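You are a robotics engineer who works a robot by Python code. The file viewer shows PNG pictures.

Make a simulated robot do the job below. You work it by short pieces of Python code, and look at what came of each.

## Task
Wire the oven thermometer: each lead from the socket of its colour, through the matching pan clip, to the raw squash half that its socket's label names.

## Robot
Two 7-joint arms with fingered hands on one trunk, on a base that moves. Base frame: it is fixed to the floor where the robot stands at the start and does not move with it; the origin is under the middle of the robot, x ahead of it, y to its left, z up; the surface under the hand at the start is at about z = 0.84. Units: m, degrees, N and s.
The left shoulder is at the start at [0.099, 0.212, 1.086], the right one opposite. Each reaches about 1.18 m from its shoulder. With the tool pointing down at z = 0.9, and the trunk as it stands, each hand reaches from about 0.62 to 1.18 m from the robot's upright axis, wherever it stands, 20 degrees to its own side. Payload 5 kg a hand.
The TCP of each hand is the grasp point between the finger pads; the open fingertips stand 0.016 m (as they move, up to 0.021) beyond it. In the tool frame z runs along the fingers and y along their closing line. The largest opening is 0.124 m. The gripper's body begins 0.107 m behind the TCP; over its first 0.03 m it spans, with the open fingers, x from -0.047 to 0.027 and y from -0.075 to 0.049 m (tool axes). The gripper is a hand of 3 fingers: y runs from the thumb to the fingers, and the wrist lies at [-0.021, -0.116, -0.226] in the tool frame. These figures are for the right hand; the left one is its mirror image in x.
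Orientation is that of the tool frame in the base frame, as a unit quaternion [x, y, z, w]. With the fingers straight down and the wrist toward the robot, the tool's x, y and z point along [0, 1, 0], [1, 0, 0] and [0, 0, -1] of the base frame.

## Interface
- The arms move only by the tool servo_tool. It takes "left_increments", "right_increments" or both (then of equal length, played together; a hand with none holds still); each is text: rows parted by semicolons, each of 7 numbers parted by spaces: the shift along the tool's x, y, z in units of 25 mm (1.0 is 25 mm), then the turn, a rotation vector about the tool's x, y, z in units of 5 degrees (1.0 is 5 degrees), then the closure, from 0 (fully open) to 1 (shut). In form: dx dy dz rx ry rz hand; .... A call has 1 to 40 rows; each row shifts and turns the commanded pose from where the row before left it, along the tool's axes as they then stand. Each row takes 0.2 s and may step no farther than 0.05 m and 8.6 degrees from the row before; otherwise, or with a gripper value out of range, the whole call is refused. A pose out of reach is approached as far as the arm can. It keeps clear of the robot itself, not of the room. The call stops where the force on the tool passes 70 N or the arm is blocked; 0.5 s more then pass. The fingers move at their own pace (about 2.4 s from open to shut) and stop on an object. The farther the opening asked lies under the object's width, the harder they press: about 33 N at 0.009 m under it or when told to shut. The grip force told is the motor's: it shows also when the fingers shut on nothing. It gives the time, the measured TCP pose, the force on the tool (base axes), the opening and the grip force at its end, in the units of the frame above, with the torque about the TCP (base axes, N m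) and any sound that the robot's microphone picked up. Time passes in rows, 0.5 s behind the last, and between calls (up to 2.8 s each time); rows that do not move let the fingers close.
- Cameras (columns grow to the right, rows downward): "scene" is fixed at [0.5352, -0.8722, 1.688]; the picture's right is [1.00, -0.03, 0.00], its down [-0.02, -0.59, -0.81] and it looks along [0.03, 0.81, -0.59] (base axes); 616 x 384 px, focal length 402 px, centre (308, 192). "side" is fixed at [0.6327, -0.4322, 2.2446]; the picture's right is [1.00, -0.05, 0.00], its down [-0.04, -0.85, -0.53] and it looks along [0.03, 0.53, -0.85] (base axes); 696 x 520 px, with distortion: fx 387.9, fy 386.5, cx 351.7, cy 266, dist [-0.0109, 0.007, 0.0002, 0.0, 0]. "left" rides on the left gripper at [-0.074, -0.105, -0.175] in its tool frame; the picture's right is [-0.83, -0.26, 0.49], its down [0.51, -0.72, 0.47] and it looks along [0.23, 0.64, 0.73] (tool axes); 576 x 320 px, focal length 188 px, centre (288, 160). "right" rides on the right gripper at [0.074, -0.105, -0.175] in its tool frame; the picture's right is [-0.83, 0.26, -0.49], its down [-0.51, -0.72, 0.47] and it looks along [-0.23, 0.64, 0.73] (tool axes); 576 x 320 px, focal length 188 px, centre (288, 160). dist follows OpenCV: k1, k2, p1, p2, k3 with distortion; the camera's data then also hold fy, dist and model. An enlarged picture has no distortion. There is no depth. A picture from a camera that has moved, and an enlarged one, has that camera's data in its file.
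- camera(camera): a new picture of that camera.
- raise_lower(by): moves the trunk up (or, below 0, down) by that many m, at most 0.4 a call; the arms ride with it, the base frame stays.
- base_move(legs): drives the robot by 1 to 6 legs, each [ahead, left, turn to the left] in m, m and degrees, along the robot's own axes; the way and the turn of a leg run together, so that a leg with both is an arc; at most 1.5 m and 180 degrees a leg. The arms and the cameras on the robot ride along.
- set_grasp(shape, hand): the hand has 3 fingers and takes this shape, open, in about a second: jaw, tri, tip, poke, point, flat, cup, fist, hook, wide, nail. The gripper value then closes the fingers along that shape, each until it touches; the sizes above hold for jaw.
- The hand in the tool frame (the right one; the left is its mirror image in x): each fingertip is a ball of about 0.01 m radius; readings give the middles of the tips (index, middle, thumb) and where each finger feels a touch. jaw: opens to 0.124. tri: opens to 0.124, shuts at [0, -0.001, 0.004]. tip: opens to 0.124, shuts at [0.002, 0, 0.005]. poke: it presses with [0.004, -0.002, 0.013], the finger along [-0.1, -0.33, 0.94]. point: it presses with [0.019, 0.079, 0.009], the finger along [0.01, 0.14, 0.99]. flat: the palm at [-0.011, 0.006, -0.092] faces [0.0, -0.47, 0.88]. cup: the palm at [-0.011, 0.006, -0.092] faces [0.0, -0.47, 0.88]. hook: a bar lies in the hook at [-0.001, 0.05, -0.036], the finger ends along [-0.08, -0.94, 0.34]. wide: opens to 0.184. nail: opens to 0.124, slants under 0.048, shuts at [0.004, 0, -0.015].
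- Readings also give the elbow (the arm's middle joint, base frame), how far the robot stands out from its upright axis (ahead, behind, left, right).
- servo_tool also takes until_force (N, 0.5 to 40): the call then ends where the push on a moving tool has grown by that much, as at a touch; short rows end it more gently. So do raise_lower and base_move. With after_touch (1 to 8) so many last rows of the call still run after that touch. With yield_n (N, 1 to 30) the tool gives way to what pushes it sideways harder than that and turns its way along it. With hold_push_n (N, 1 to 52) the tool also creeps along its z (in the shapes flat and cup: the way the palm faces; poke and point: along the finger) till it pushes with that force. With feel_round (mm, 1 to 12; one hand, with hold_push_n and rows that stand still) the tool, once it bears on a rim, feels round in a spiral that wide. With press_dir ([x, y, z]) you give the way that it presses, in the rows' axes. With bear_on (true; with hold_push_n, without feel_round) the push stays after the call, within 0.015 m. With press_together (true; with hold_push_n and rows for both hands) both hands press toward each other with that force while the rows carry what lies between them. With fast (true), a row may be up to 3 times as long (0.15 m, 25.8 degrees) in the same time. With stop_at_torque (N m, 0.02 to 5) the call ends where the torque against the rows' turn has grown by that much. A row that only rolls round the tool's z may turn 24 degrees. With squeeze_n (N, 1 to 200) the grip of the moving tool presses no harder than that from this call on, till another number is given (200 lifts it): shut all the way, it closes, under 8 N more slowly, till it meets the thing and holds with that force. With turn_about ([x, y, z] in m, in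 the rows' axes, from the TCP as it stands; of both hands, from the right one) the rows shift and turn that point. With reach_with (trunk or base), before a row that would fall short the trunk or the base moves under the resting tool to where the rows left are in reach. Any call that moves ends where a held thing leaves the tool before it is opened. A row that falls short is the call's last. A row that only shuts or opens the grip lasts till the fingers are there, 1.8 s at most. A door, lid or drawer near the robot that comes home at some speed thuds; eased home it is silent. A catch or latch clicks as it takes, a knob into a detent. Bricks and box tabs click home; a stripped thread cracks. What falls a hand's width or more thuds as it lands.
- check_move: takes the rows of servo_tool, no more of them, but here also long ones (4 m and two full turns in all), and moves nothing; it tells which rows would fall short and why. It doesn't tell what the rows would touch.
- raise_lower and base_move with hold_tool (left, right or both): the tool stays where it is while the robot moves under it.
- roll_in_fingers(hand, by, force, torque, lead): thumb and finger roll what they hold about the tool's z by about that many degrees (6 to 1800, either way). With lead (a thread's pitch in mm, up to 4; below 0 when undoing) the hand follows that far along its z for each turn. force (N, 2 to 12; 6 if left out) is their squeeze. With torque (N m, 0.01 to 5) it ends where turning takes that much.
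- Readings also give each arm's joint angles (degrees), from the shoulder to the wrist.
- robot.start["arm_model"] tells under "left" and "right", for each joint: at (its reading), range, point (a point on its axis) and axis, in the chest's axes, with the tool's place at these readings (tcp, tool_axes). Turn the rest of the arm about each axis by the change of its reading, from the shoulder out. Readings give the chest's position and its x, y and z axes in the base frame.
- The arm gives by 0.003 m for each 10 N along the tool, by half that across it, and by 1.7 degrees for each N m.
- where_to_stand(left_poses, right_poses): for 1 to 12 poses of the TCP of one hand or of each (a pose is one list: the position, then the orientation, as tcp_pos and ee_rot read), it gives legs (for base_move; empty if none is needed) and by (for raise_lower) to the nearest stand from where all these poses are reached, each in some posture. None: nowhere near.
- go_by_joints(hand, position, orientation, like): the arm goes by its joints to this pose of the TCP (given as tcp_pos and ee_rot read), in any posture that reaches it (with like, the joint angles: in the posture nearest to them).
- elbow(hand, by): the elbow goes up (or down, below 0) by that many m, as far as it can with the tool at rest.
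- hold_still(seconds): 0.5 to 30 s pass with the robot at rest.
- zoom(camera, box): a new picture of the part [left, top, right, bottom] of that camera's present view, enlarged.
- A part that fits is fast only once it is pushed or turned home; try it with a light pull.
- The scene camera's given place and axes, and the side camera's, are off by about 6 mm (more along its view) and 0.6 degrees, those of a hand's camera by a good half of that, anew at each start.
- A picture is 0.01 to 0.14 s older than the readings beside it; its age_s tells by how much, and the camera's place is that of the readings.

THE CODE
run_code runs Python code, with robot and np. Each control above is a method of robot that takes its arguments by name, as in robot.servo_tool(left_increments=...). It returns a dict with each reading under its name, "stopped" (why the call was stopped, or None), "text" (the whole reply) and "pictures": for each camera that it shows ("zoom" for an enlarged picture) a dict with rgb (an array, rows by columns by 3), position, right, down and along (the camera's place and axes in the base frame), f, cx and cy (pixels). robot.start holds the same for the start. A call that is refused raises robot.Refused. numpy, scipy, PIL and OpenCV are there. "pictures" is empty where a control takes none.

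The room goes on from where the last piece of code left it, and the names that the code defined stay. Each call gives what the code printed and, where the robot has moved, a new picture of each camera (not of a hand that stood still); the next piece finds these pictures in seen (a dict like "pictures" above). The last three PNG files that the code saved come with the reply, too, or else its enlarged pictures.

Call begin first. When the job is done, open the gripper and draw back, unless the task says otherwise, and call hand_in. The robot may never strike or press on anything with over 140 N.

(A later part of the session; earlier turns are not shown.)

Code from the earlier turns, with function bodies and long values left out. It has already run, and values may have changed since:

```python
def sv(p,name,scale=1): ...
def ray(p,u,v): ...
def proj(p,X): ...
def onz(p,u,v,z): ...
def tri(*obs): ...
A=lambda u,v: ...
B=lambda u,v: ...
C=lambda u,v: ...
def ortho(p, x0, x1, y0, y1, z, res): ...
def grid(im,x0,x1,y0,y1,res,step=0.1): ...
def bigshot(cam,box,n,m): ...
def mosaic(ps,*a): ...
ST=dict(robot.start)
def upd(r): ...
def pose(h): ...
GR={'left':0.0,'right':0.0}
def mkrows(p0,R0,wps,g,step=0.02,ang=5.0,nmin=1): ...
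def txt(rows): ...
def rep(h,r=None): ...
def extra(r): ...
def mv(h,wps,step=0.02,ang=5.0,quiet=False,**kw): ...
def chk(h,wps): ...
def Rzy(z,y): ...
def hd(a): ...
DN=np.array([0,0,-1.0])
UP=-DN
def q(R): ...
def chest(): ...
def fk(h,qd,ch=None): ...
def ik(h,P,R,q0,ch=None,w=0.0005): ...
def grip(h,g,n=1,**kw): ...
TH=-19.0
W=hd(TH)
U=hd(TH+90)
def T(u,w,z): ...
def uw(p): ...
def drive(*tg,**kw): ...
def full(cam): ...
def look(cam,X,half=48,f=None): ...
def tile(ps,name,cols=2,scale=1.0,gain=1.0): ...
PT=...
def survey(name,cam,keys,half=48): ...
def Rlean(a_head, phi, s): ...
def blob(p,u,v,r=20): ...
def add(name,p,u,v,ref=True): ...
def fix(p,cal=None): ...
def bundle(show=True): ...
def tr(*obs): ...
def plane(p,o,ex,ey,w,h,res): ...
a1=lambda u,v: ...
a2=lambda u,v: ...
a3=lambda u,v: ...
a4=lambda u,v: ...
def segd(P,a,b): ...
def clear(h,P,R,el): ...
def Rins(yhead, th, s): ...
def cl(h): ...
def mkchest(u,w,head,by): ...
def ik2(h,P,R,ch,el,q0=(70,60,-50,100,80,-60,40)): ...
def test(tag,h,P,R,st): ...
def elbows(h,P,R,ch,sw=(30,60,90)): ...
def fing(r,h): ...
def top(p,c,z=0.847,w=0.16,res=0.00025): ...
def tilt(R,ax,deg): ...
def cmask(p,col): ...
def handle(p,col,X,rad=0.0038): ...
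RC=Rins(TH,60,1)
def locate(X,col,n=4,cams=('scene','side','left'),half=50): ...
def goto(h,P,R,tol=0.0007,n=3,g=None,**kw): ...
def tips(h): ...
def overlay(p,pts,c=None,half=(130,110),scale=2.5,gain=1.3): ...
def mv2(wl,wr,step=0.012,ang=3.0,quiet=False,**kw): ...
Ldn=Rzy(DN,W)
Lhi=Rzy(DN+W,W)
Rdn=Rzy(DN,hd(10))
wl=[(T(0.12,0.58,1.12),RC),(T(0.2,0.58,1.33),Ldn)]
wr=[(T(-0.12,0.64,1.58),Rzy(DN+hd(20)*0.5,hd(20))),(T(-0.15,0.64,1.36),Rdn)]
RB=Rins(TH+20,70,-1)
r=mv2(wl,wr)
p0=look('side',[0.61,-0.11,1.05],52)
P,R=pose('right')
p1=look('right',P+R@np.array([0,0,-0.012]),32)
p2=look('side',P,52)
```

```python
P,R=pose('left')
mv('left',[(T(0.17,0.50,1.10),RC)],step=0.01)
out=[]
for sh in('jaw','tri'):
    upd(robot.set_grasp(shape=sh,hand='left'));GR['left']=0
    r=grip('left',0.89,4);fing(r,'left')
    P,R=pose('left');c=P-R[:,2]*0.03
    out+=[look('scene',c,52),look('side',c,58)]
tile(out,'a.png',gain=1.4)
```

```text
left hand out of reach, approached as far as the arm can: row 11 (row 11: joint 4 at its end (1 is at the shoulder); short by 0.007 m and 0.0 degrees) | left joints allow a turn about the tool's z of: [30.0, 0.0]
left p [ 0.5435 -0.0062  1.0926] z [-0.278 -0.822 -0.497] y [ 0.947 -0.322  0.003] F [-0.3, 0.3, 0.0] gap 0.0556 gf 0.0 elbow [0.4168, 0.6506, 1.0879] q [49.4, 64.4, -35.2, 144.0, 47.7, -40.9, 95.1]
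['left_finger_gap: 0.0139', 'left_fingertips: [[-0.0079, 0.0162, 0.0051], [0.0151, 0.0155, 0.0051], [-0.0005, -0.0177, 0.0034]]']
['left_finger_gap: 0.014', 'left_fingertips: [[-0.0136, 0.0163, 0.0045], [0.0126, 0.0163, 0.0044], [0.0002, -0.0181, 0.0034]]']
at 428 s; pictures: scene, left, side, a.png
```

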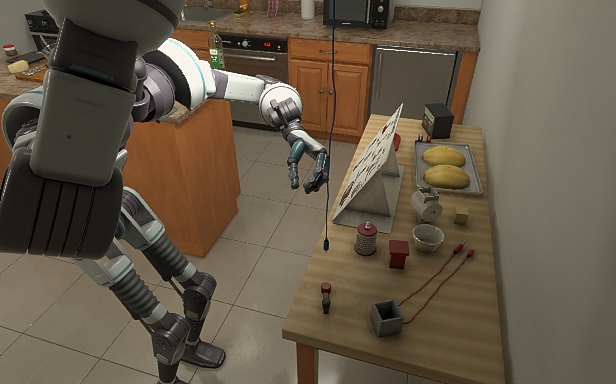

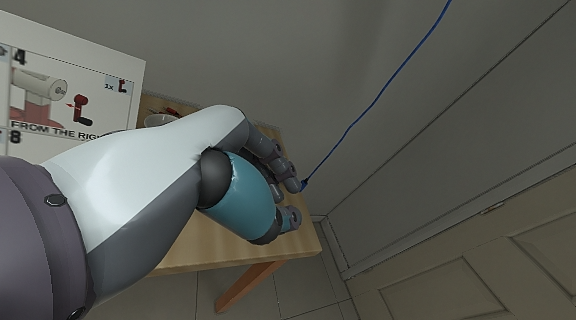

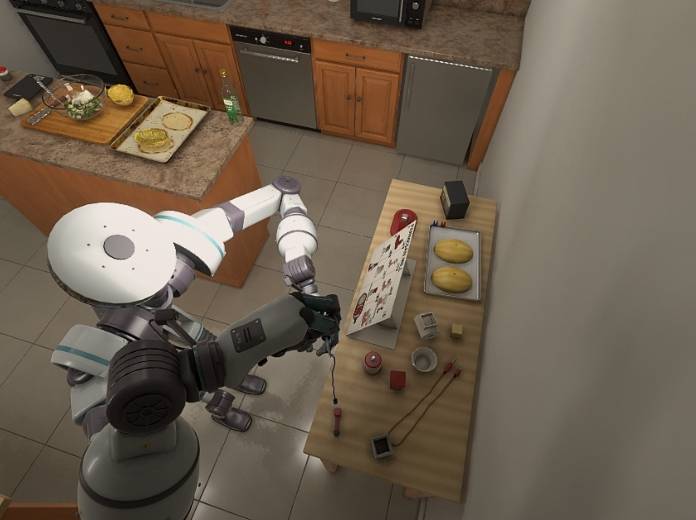

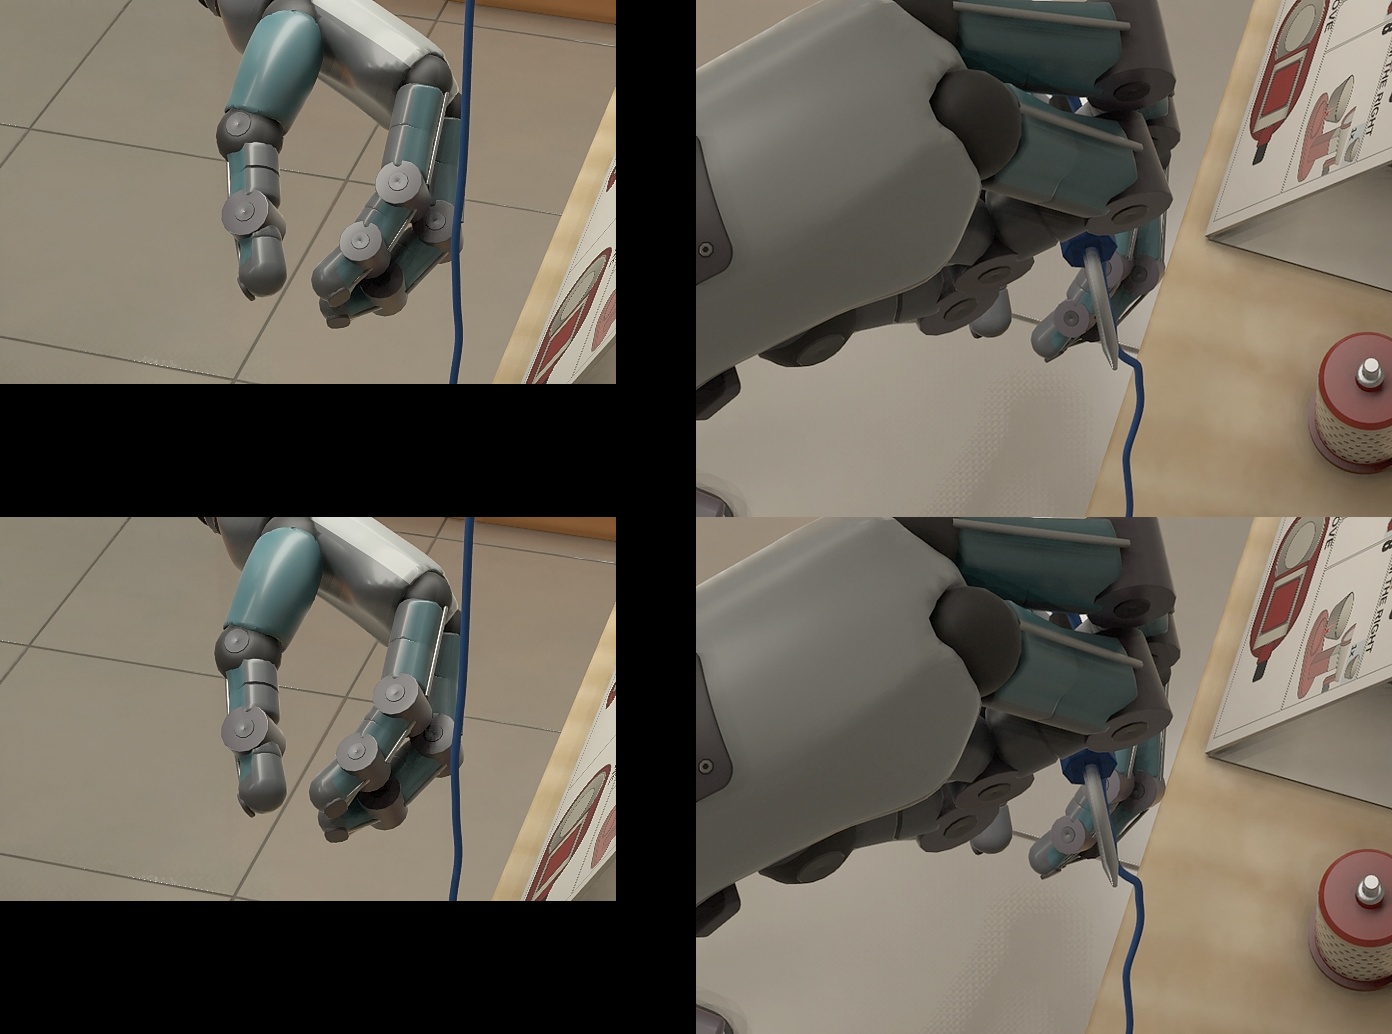

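```python
RP=Rins(TH,22,1)
X=np.array([0.60,-0.145,1.005])
wp=[(T(0.2,0.56,1.08),RP,0.7),(X+U*0.08,RP,0.7)]
print(chk('left',wp+[(X,RP)])['text'])
mv('left',wp);cl('left')
upd(robot.hold_still(seconds=30));upd(robot.hold_still(seconds=30))
X,ps=locate(X,'b',3)
fing(ST,'left');fing(ST,'right')
```

```text
every row is in reach
left fingertips at the last pose, as now bent (base frame): [[0.609, -0.163, 1.005], [0.617, -0.14, 0.995], [0.581, -0.14, 1.002]]
left joints allow a turn about the tool's z of: [240.0, -90.0]
left p [ 0.6245 -0.0691  1.0051] z [-0.127 -0.353 -0.927] y [ 0.945 -0.326 -0.005] F [0.6, -0.2, 0.0] gap 0.0374 gf 0.0 elbow [0.5495, 0.4853, 1.0623] q [74.8, 43.6, -56.2, 130.2, 40.8, -81.1, 79.5]
left card/wall clearance [0.126 0.397]
(array([ 0.6004, -0.1484,  1.0019]), array([0.8, 1.1, 0.6])) 3 [[320.1, 214.7], [339.4, 273.1], [301.8, 173.2]]
(array([ 0.6008, -0.1482,  1.0018]), array([0.6, 0.7, 0.5])) 3 [[320.1, 214.7], [341.8, 272.1], [301.8, 173.2]]
(array([ 0.6004, -0.1484,  1.0019]), array([0.9, 1.2, 0.6])) 3 [[320.1, 214.7], [339.2, 273.2], [301.8, 173.3]]
['left_finger_gap: 0.0374', 'left_fingertips: [[-0.0132, 0.0276, 0.0047], [0.0128, 0.029, 0.0043], [0.0004, -0.029, 0.0022]]']
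['right_finger_gap: 0.0057', 'right_fingertips: [[0.0059, 0.0109, -0.0143], [-0.0123, -0.0029, -0.0714], [0.0029, -0.0156, -0.0169]]', 'right_touch: [[0.0004, 0.0048, -0.0072], -, [0.0027, -0.0089, -0.0111]]']
at 492 s; pictures: scene, left, side, 413_zoom.png, 415_zoom.png, 417_zoom.png
```

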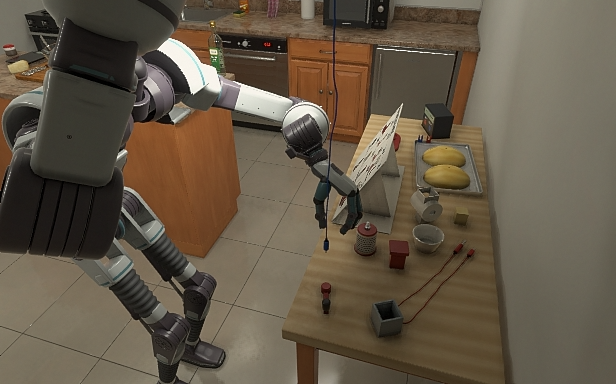

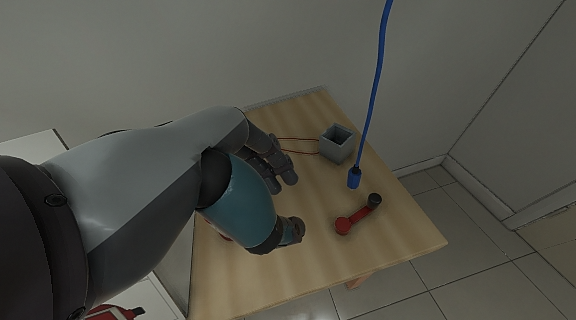

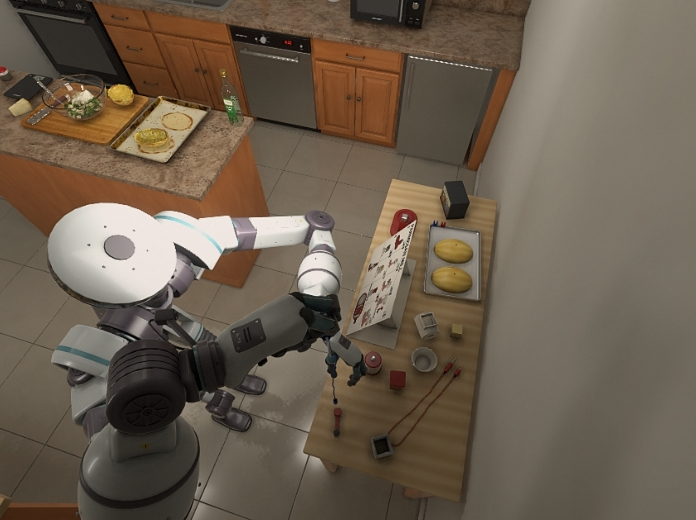

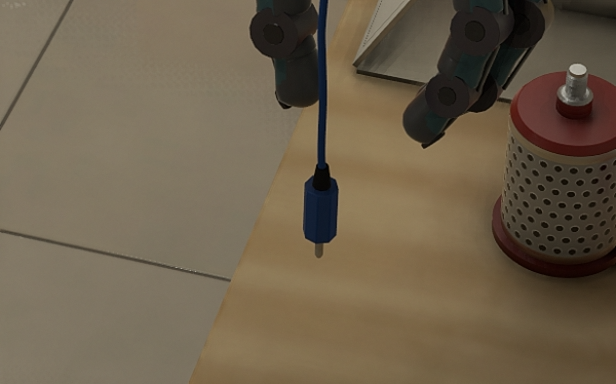

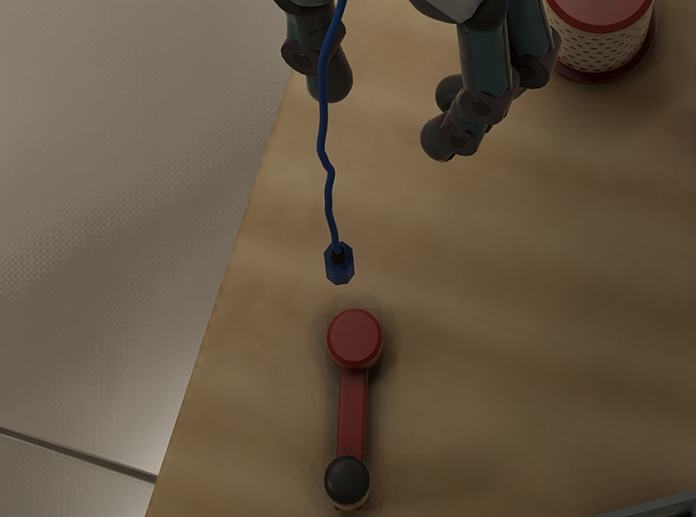

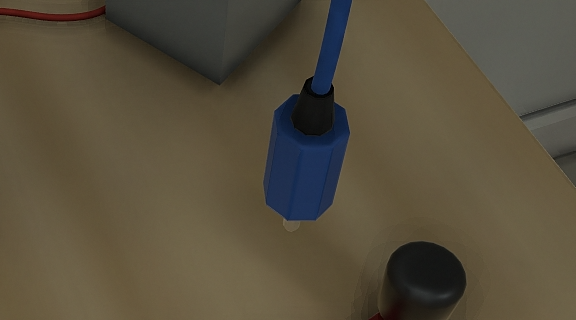

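```python
PEN=np.array([0.0,0.002,0.004])
G=X+U*0.0007-RP@PEN
goto('left',G,RP,step=0.008)
ps0=[look(c,X,48 if c=='left' else 52) for c in('scene','side','left')]
t=tips('left');pts=[(X,0),(t[0],0),(t[1],0),(t[2],0)]
o0=[overlay(ps0[0],pts)[0],overlay(ps0[1],pts)[0],overlay(ps0[2],pts,half=(216,183),scale=1.5)[0]]
for g in(0.8,0.86,0.92): grip('left',g,2,squeeze_n=12)
r=grip('left',1.0,6,squeeze_n=12);rep('left',r);fing(r,'left')
upd(robot.hold_still(seconds=2));fing(ST,'left')
ps=[look(c,X,48 if c=='left' else 52) for c in('scene','side','left')]
tile(o0+[overlay(ps[0],pts[:1])[0],overlay(ps[1],pts[:1])[0],overlay(ps[2],pts[:1],half=(216,183),scale=1.5)[0]],'a.png',cols=3)
```

```text
left p [ 0.5997 -0.1451  1.0068] z [-0.119 -0.354 -0.927] y [ 0.945 -0.327  0.004] F [-0.1, 0.5, 0.0] gap 0.0374 gf 0.1 elbow [0.5691, 0.4, 1.0447] q [77.2, 33.0, -60.2, 127.1, 35.3, -86.8, 83.2]
left p [ 0.5997 -0.1452  1.0068] z [-0.119 -0.354 -0.927] y [ 0.945 -0.327  0.004] F [-0.2, -0.5, -1.0] gap 0.0036 gf 11.8 elbow [0.5691, 0.4, 1.0447] q [77.2, 33.0, -60.2, 127.1, 35.3, -86.8, 83.2]
['left_finger_gap: 0.0036', 'left_fingertips: [[-0.013, 0.0153, 0.0052], [0.0125, 0.0026, 0.0031], [0.0008, -0.0113, 0.0021]]', 'left_touch: [[-0.01, 0.0103, 0.0042], -, [-0.0004, -0.0027, 0.0044]]']
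['left_finger_gap: 0.0026', 'left_fingertips: [[-0.013, 0.0153, 0.0052], [0.0132, 0.0019, 0.0023], [0.0008, -0.011, 0.0028]]', 'left_touch: [[-0.0087, 0.0086, 0.0045], -, [-0.0014, -0.0023, 0.0046]]']
at 504 s; pictures: scene, left, side, a.png
```

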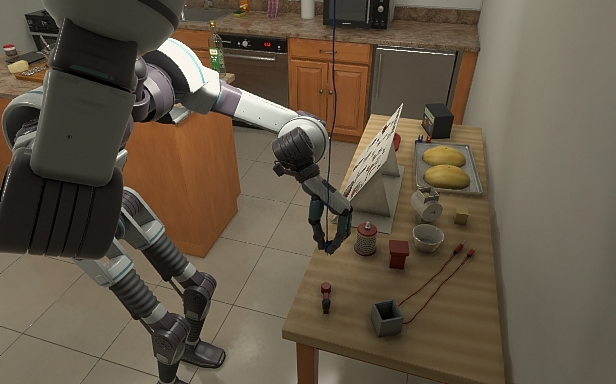

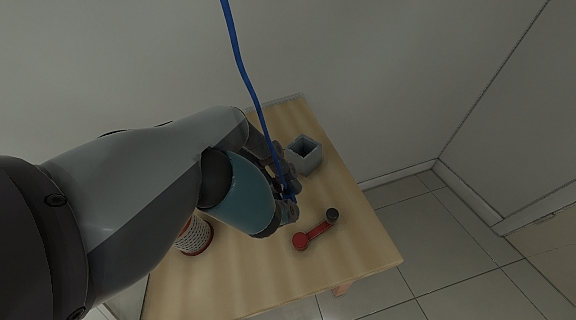

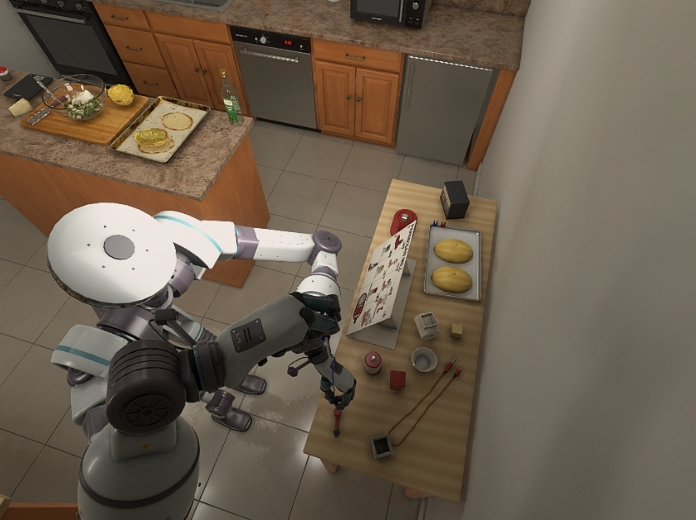

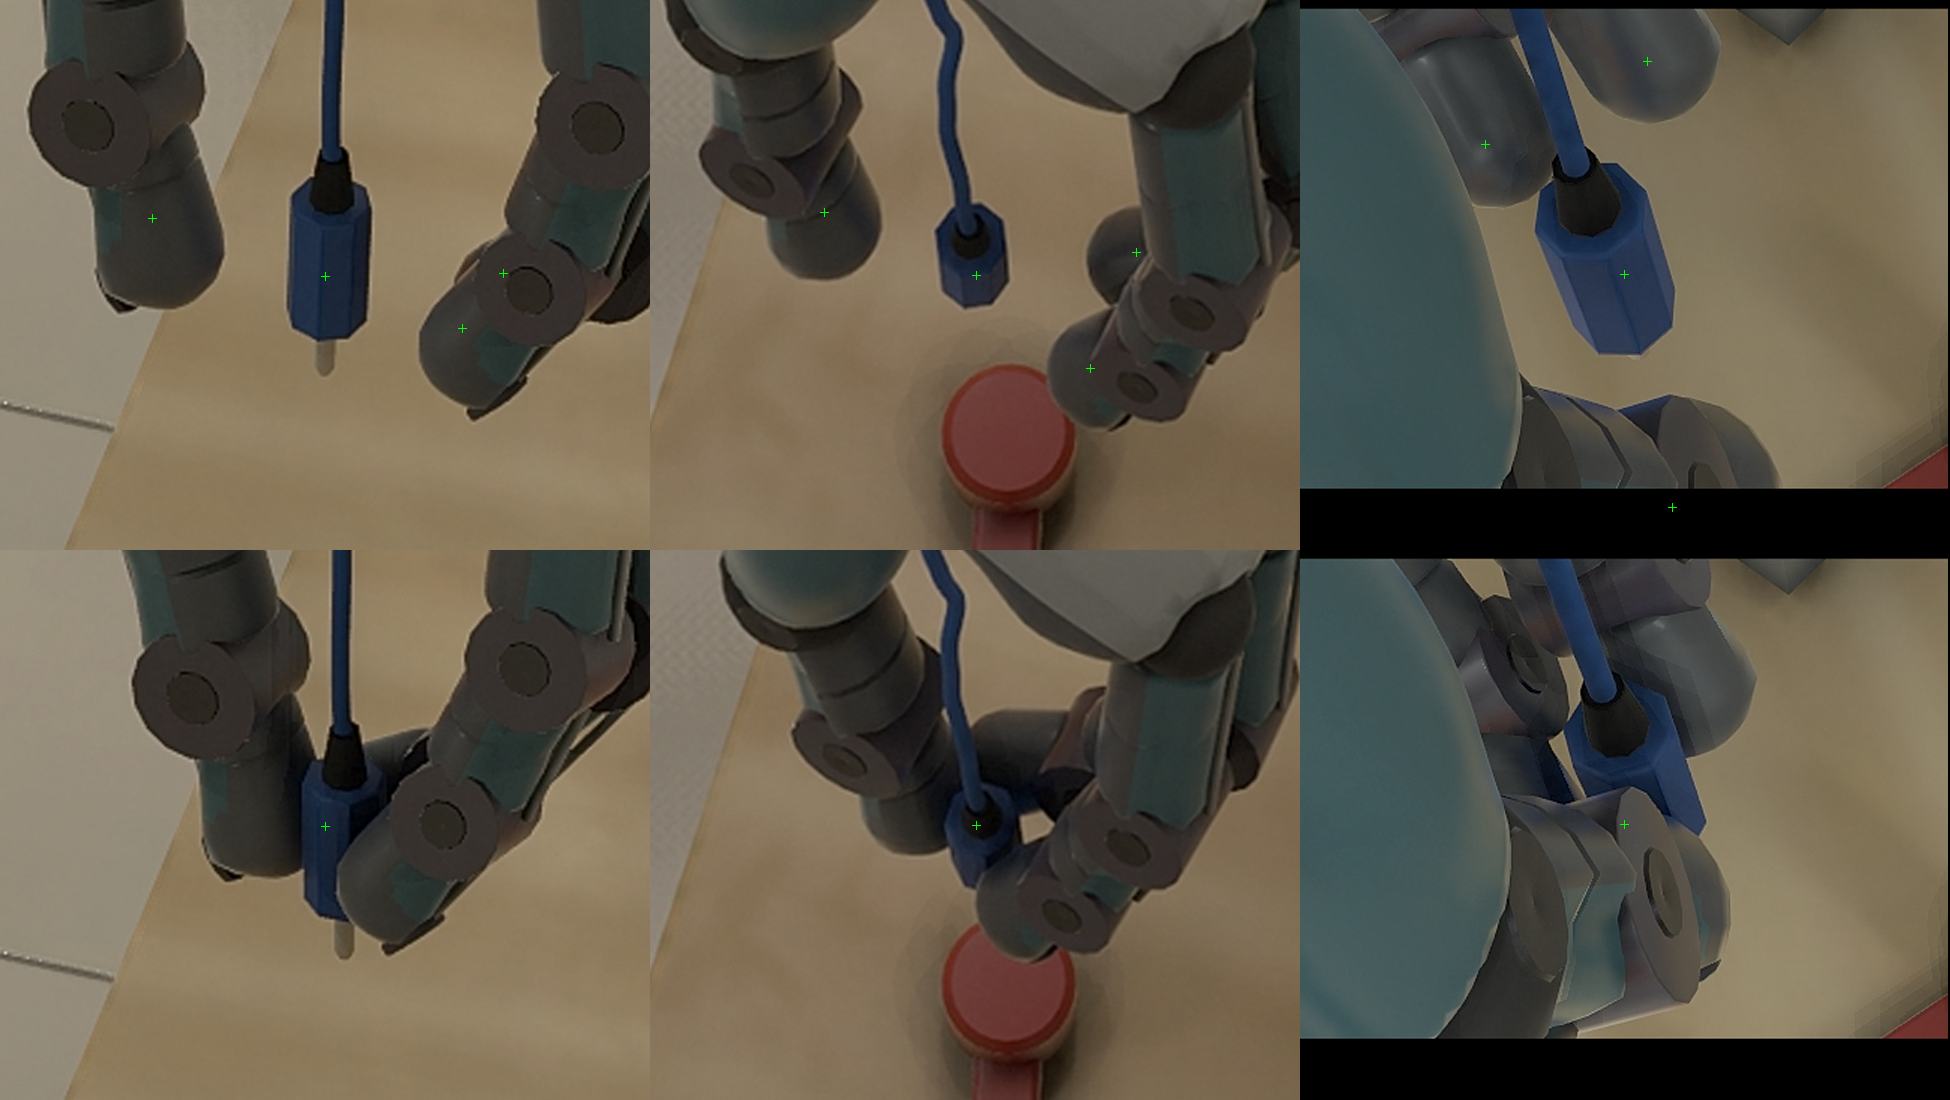

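```python
upd(robot.hold_still(seconds=3));fing(ST,'left');print(ST['left_grasp_force'])
grip('left',0.65,3)
P,R=pose('left')
mv('left',[(P+U*0.08,RP),(T(0.42,0.45,1.25),Rzy(DN,W))],step=0.02,quiet=True);rep('left');cl('left')
P,R=pose('right')
off=X-P;print(off)
tg=np.array([0.955,-0.235,0]);
wp=[(np.array([tg[0]-off[0],tg[1]-off[1],1.66]),R),(np.array([tg[0]-off[0],tg[1]-off[1],1.555]),R)]
print(chk('right',wp)['text'])
```

```text
['left_finger_gap: 0.0029', 'left_fingertips: [[-0.0122, 0.0137, 0.005], [0.0129, 0.002, 0.0019], [-0.0012, -0.0125, 0.0038]]', 'left_touch: [[-0.009, 0.008, 0.0037], -, [-0.0016, -0.004, 0.0039]]']
11.9
left p [0.5859 0.1411 1.1696] z [-0.048 -0.115 -0.992] y [ 0.947 -0.322 -0.008] F [0.8, -0.2, -0.1] gap 0.0428 gf 0.1 elbow [0.4973, 0.6319, 1.2119] q [87.9, 66.2, -40.8, 143.9, 71.0, -95.6, 70.5]
left card/wall clearance [0.202 0.502]
[-0.0088  0.0442 -0.6891]
every row is in reach
right fingertips at the last pose, as now bent (base frame): [[0.961, -0.274, 1.575], [0.923, -0.308, 1.607], [0.942, -0.284, 1.557]]
at 514 s; pictures: scene, left, side
```

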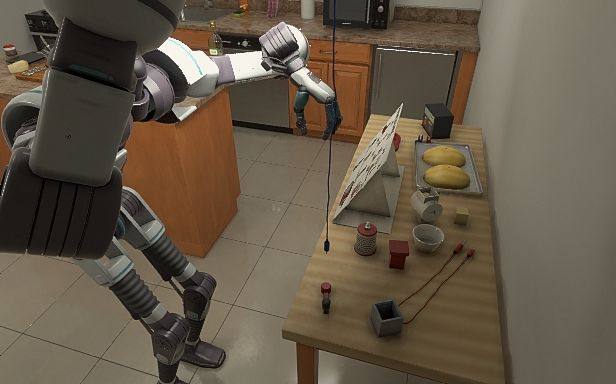

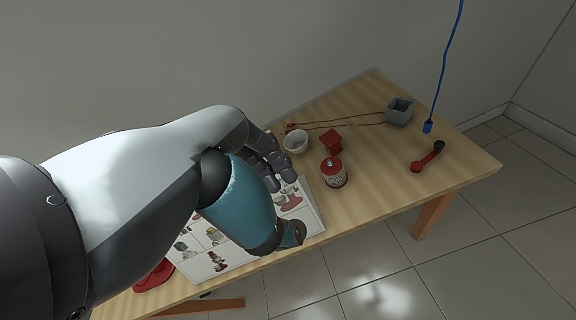

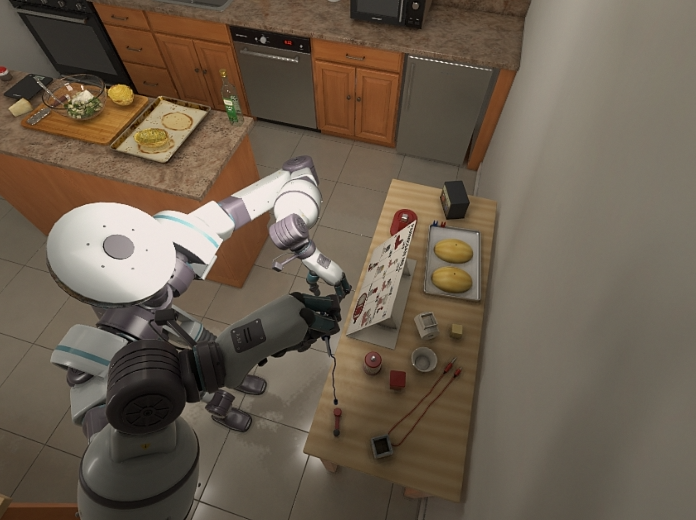

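```python
P,R=pose('right')
o2=np.array([-off[0],-off[1],0])
def over(x,y,z): return np.array([x,y,z])+o2
z0=0.84+0.026+0.689
wp=[(over(0.95,-0.225,1.66),R),(over(0.95,-0.225,z0+0.03),R)]
r=mv('right',wp,step=0.01,quiet=True);print(r['stopped'])
r=mv('right',[(over(0.95,-0.225,z0-0.002),R)],step=0.003,quiet=True)
r=mv('right',[(over(0.91,-0.255,z0-0.03),R),(over(0.87,-0.29,z0-0.08),R)],step=0.005);fing(r,'right')
p2=look('scene',[0.88,-0.22,0.88],80)
tile([p2],'a.png',cols=1,gain=1.3)
```

```text
None
right joints allow a turn about the tool's z of: [170.0, -70.0]
right p [ 0.878  -0.3329  1.4749] z [ 0.622  0.227 -0.749] y [0.704 0.257 0.662] F [-0.7, -0.5, 0.3] gap 0.0063 gf 7.6 elbow [0.3285, -0.4724, 1.2825] q [110.5, 34.4, -43.4, 74.6, 80.6, -53.9, -6.5]
['right_finger_gap: 0.0063', 'right_fingertips: [[0.0054, 0.0112, -0.0148], [-0.0128, -0.0025, -0.0709], [0.003, -0.0157, -0.0169]]', 'right_touch: [[0.0005, 0.0038, -0.0078], -, [0.0034, -0.0086, -0.0115]]']
at 533 s; pictures: scene, right, side, a.png
```

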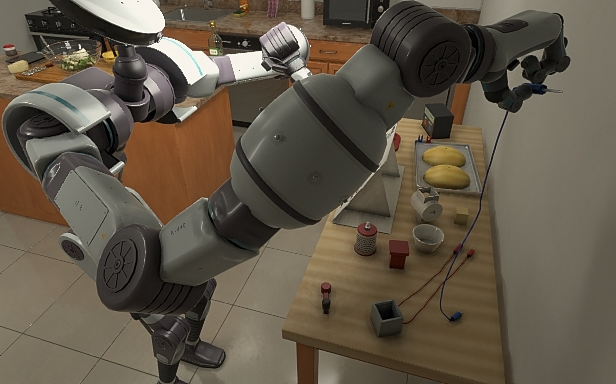

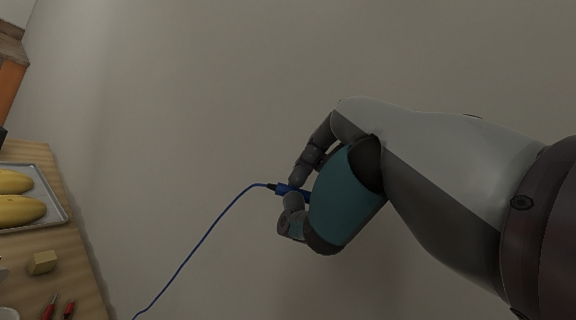

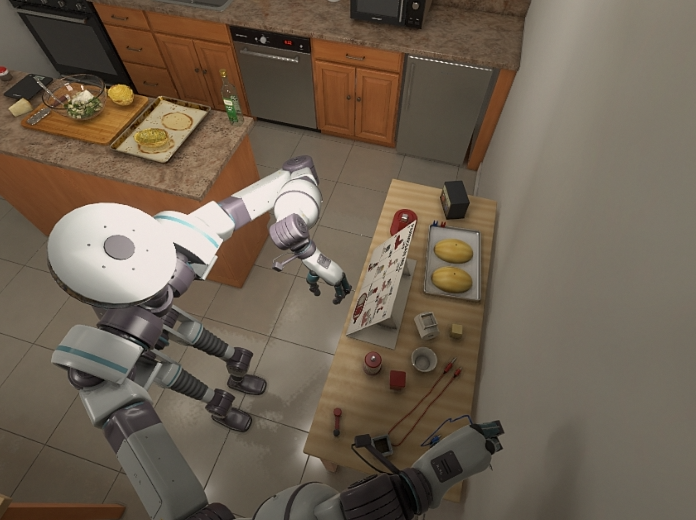

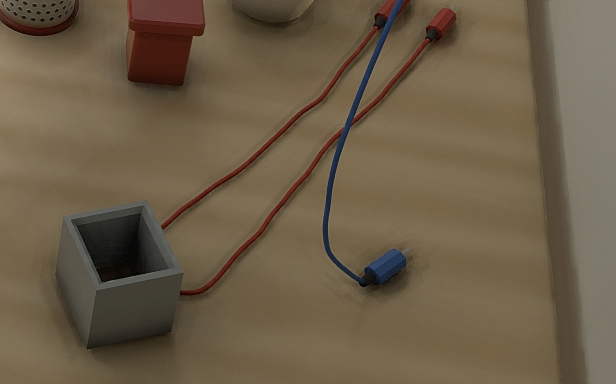

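```python
Rc=Rzy(DN,hd(20))
wp=[(over(0.84,-0.27,1.44),R),(over(0.79,-0.17,1.33),Rzy(DN+hd(20)*0.3,hd(20))),(over(0.74,-0.08,1.23),Rc),(over(0.63,-0.05,1.11),Rc),(over(0.64,-0.06,1.0),Rc),(np.array([0.69,-0.135,0.92]),Rc)]
print(chk('right',wp+[(np.array([0.69,-0.135,0.835]),Rc)])['text'])
r=mv('right',wp,step=0.012,ang=3);fing(r,'right');cl('right')
p2=look('scene',[0.76,-0.17,0.86],100);p3=look('right',[0.70,-0.14,0.85],120)
tile([p2,p3],'a.png',gain=1.3)
```

```text
every row is in reach
right fingertips at the last pose, as now bent (base frame): [[0.694, -0.124, 0.852], [0.689, -0.147, 0.908], [0.67, -0.136, 0.854]]
right joints allow a turn about the tool's z of: [170.0, -190.0]
right joints allow a turn about the tool's z of: [140.0, -200.0]
right p [ 0.6857 -0.1344  0.9203] z [-0.005  0.006 -1.   ] y [ 0.939  0.343 -0.003] F [-0.1, 0.4, -0.4] gap 0.0063 gf 8.0 elbow [0.2576, -0.4902, 1.1087] q [86.1, 40.7, -72.0, 110.8, 53.4, -63.4, 29.7]
['right_finger_gap: 0.0063', 'right_fingertips: [[0.0054, 0.0112, -0.0148], [-0.0128, -0.0025, -0.0709], [0.003, -0.0157, -0.0169]]', 'right_touch: [[0.0012, 0.0039, -0.0077], -, [0.0034, -0.0094, -0.0106]]']
right card/wall clearance [0.185 0.331]
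at 547 s; pictures: scene, right, side, a.png
```

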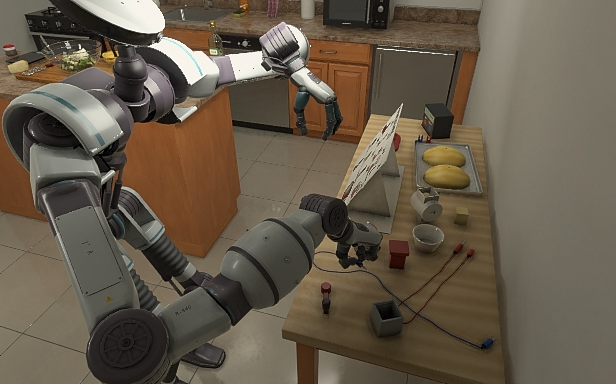

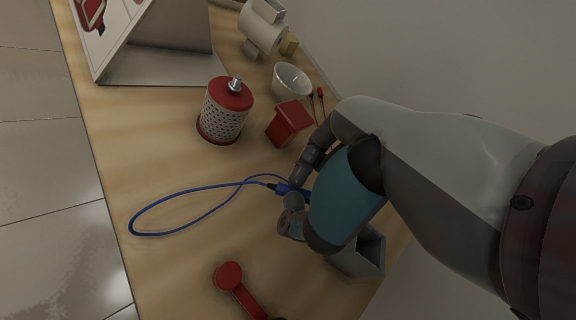

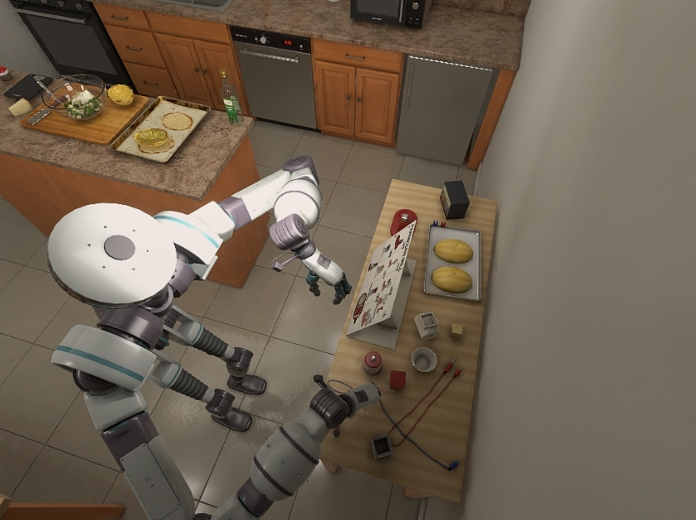

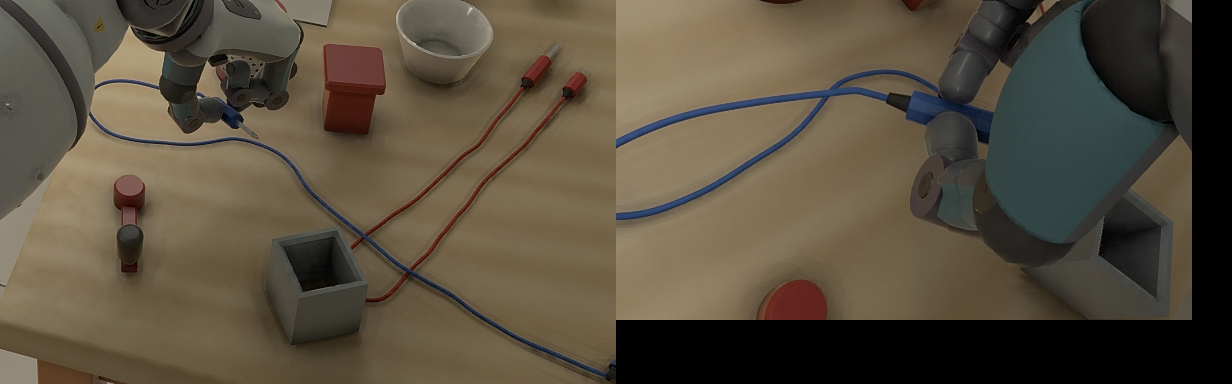

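```python
c=np.array([0.98,-0.32,0.847])
p1=look('scene',c,50);upd(robot.hold_still(seconds=3));p2=look('scene',c,50);p3=look('side',c,58)
i1,f1=top(p1,c);i2,f2=top(p2,c);i3,f3=top(p3,c)
tile([i1,i2,i3],'a.png',cols=3)
```

```text
at 550 s; pictures: scene, side, a.png
```

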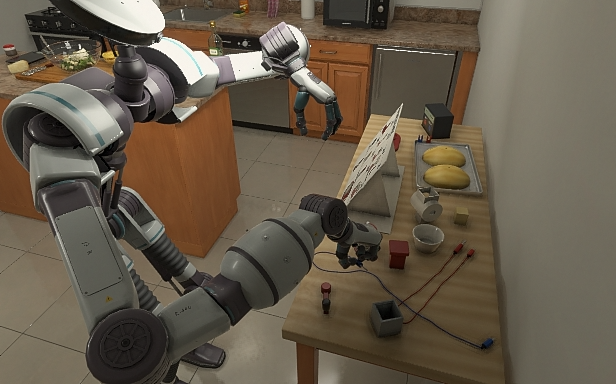

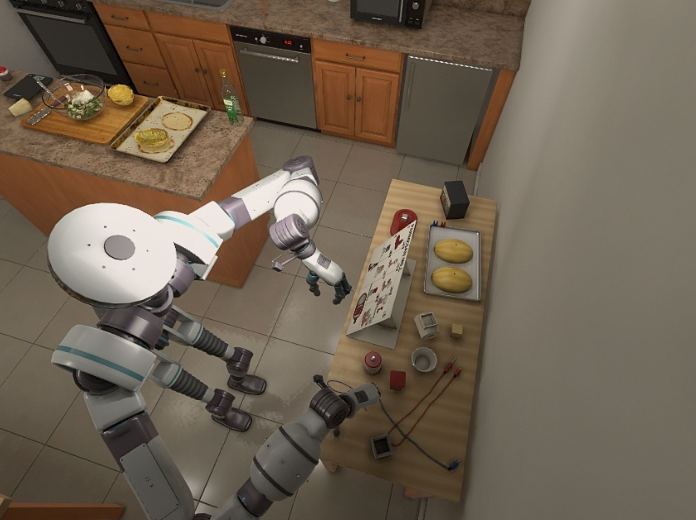

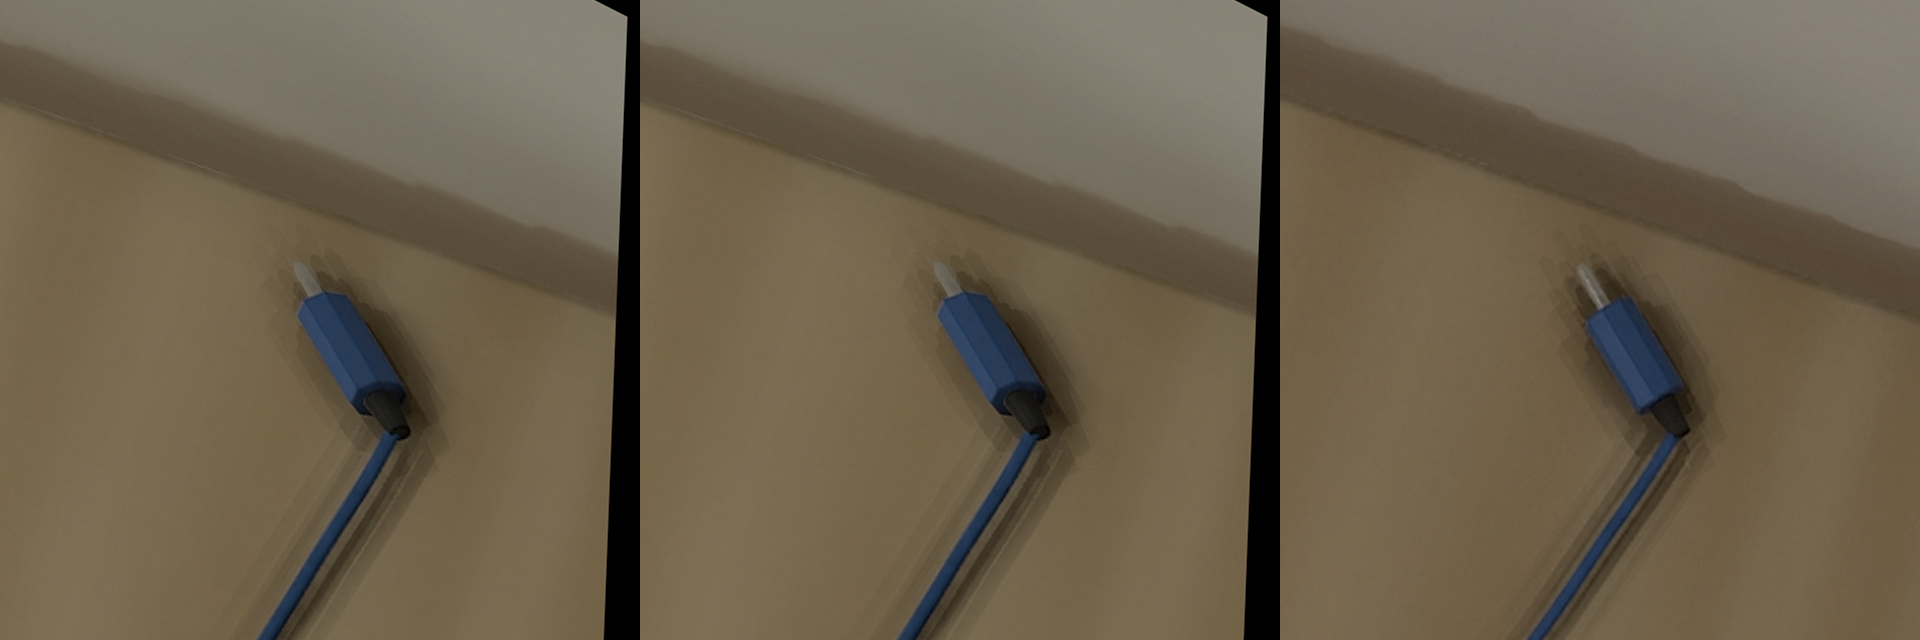

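```python
r=mv('right',[(np.array([0.63,-0.13,1.1]),Rc),(np.array([0.60,-0.14,1.28]),Rc)],step=0.015,quiet=True)
out=[]
def plugpos(col,c):
    p=look('scene',c,70);h=handle(p,col,c);return onz(fix(p),*h,0.847),p
c=np.array([0.97,-0.33,0.847])
for z in np.arange(1.30,1.45,0.015):
    r=mv('right',[(np.array([0.60,-0.14,z]),Rc)],step=0.004,quiet=True)
    upd(robot.hold_still(seconds=0.5))
    c,p=plugpos('b',c);print(round(z,3),c,uw(c))
    if uw(c)[1]<0.955: break
tile([p],'a.png',cols=1,gain=1.3)
```

```text
1.3 [ 0.8841 -0.1931  0.847 ] [0.1052 0.8988 0.847 ]
at 558 s; pictures: scene, right, side, a.png
```

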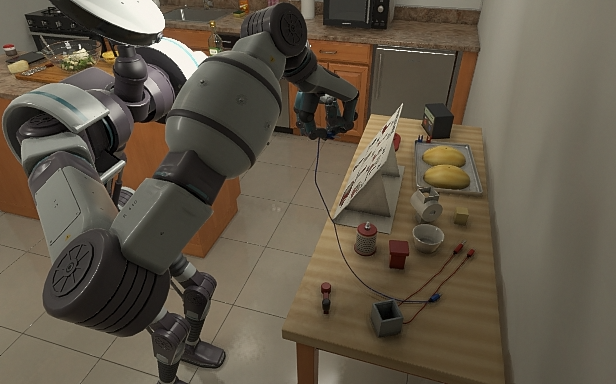

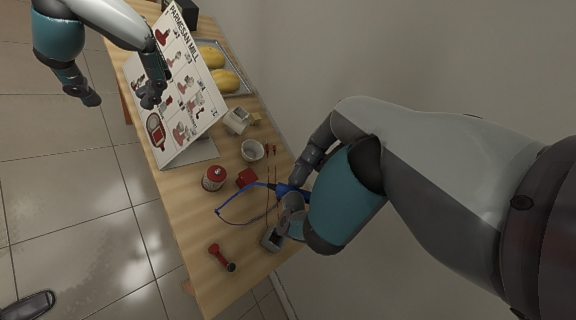

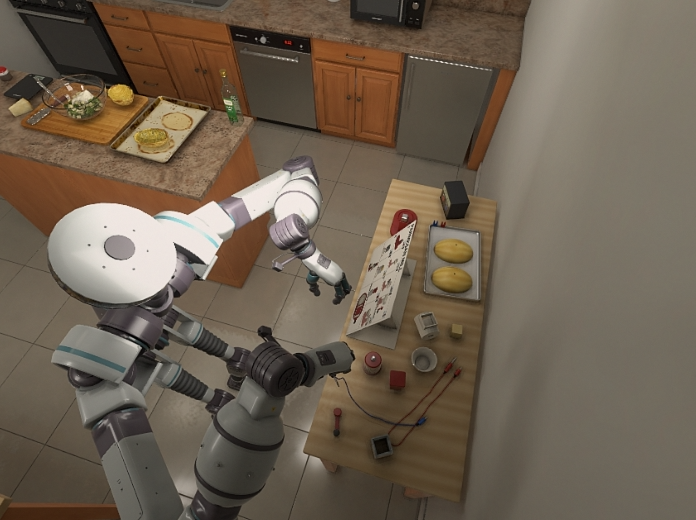

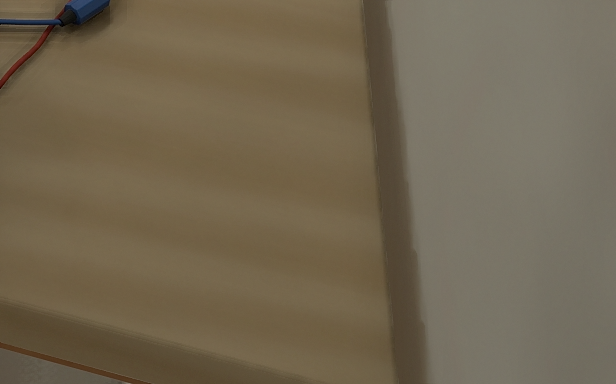

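```python
c=np.array([0.89,-0.2,0.847])
for pos in([0.59,-0.135,1.25],[0.58,-0.13,1.19],[0.57,-0.125,1.12],[0.57,-0.12,1.05],[0.60,-0.12,0.98],[0.67,-0.125,0.92]):
    r=mv('right',[(np.array(pos),Rc)],step=0.008,quiet=True)
    upd(robot.hold_still(seconds=0.5))
    c,p=plugpos('b',c);print(pos,c,uw(c))
    if uw(c)[1]>0.985: break
p2=look('scene',[0.76,-0.17,0.86],110)
tile([p,p2],'a.png',gain=1.3);fing(ST,'right')
```

```text
[0.59, -0.135, 1.25] [ 0.8889 -0.1885  0.847 ] [0.1112 0.9018 0.847 ]
[0.58, -0.13, 1.19] [ 0.8889 -0.1884  0.847 ] [0.1112 0.9018 0.847 ]
[0.57, -0.125, 1.12] [ 0.8889 -0.1884  0.847 ] [0.1112 0.9018 0.847 ]
[0.57, -0.12, 1.05] [ 0.8888 -0.1884  0.847 ] [0.1112 0.9018 0.847 ]
[0.6, -0.12, 0.98] [ 0.8889 -0.1884  0.847 ] [0.1113 0.9018 0.847 ]
[0.67, -0.125, 0.92] [ 0.889  -0.1883  0.847 ] [0.1114 0.9018 0.847 ]
['right_finger_gap: 0.0063', 'right_fingertips: [[0.0054, 0.0112, -0.0148], [-0.0128, -0.0025, -0.0709], [0.003, -0.0157, -0.0169]]', 'right_touch: [[0.0007, 0.0041, -0.0082], -, [0.0033, -0.0093, -0.0113]]']
at 574 s; pictures: scene, right, side, a.png
```

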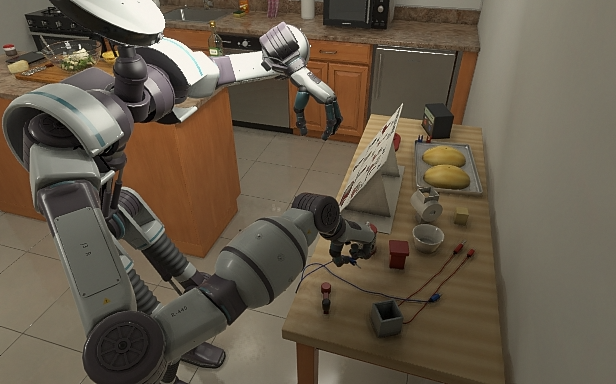

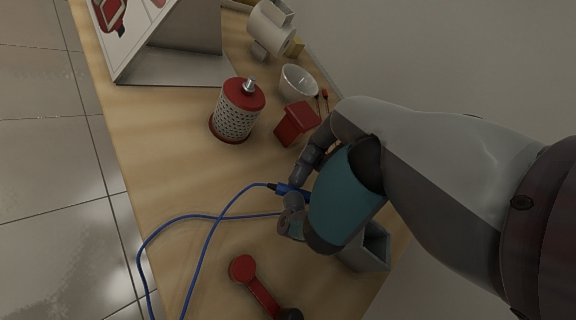

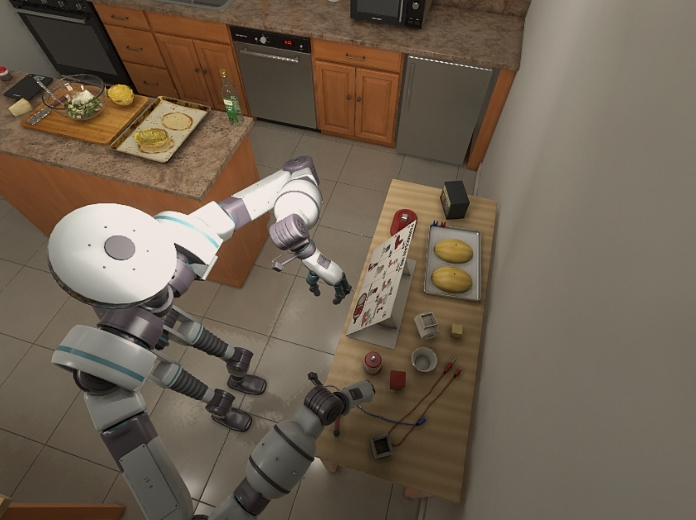

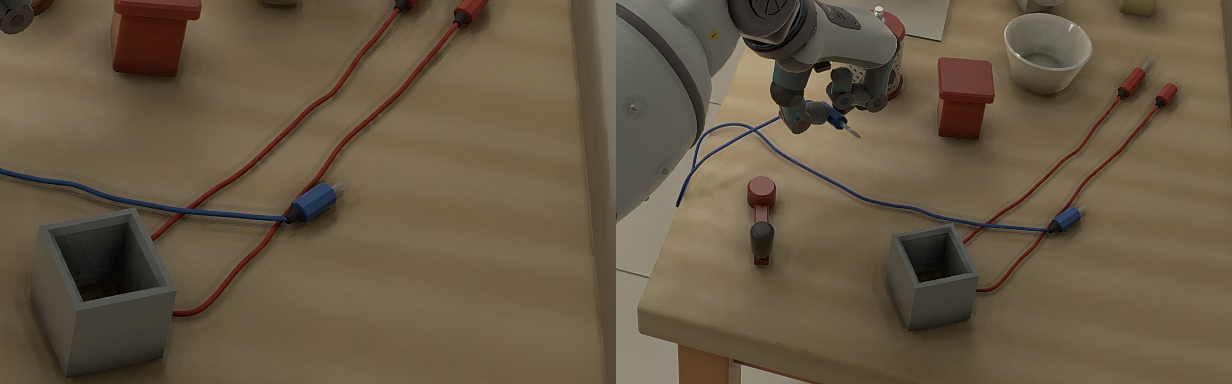

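```python
R=Rzy(DN,hd(65))
Q=np.array([0.705,-0.128,0.0])
mv('right',[(Q+UP*0.92,R)],step=0.01,ang=3);cl('right')
p0=look('right',Q+UP*0.86,140)
r=mv('right',[(Q+UP*0.86,R)],step=0.006,until_force=3)
p1=look('right',Q+UP*0.86,140);p2=look('scene',[0.72,-0.12,0.86],80)
tile([p0,p1,p2],'a.png',gain=1.4)
```

```text
right joints allow a turn about the tool's z of: [180.0, -150.0]
right p [ 0.7039 -0.1269  0.9214] z [-0.001 -0.004 -1.   ] y [ 0.422  0.907 -0.004] F [0.0, 0.5, 0.4] gap 0.0063 gf 8.1 elbow [0.2974, -0.4701, 1.1241] q [90.1, 35.9, -72.6, 94.6, 90.6, -62.6, -33.3]
right card/wall clearance [0.173 0.314]
right joints allow a turn about the tool's z of: [190.0, -150.0]
right p [ 0.706  -0.1268  0.8596] z [-0.001 -0.004 -1.   ] y [ 0.424  0.906 -0.004] F [-0.4, -0.1, -0.6] gap 0.0063 gf 8.4 elbow [0.2927, -0.4614, 1.0969] q [86.7, 35.1, -74.2, 91.9, 88.8, -59.2, -36.2]
at 580 s; pictures: scene, right, side, a.png
```

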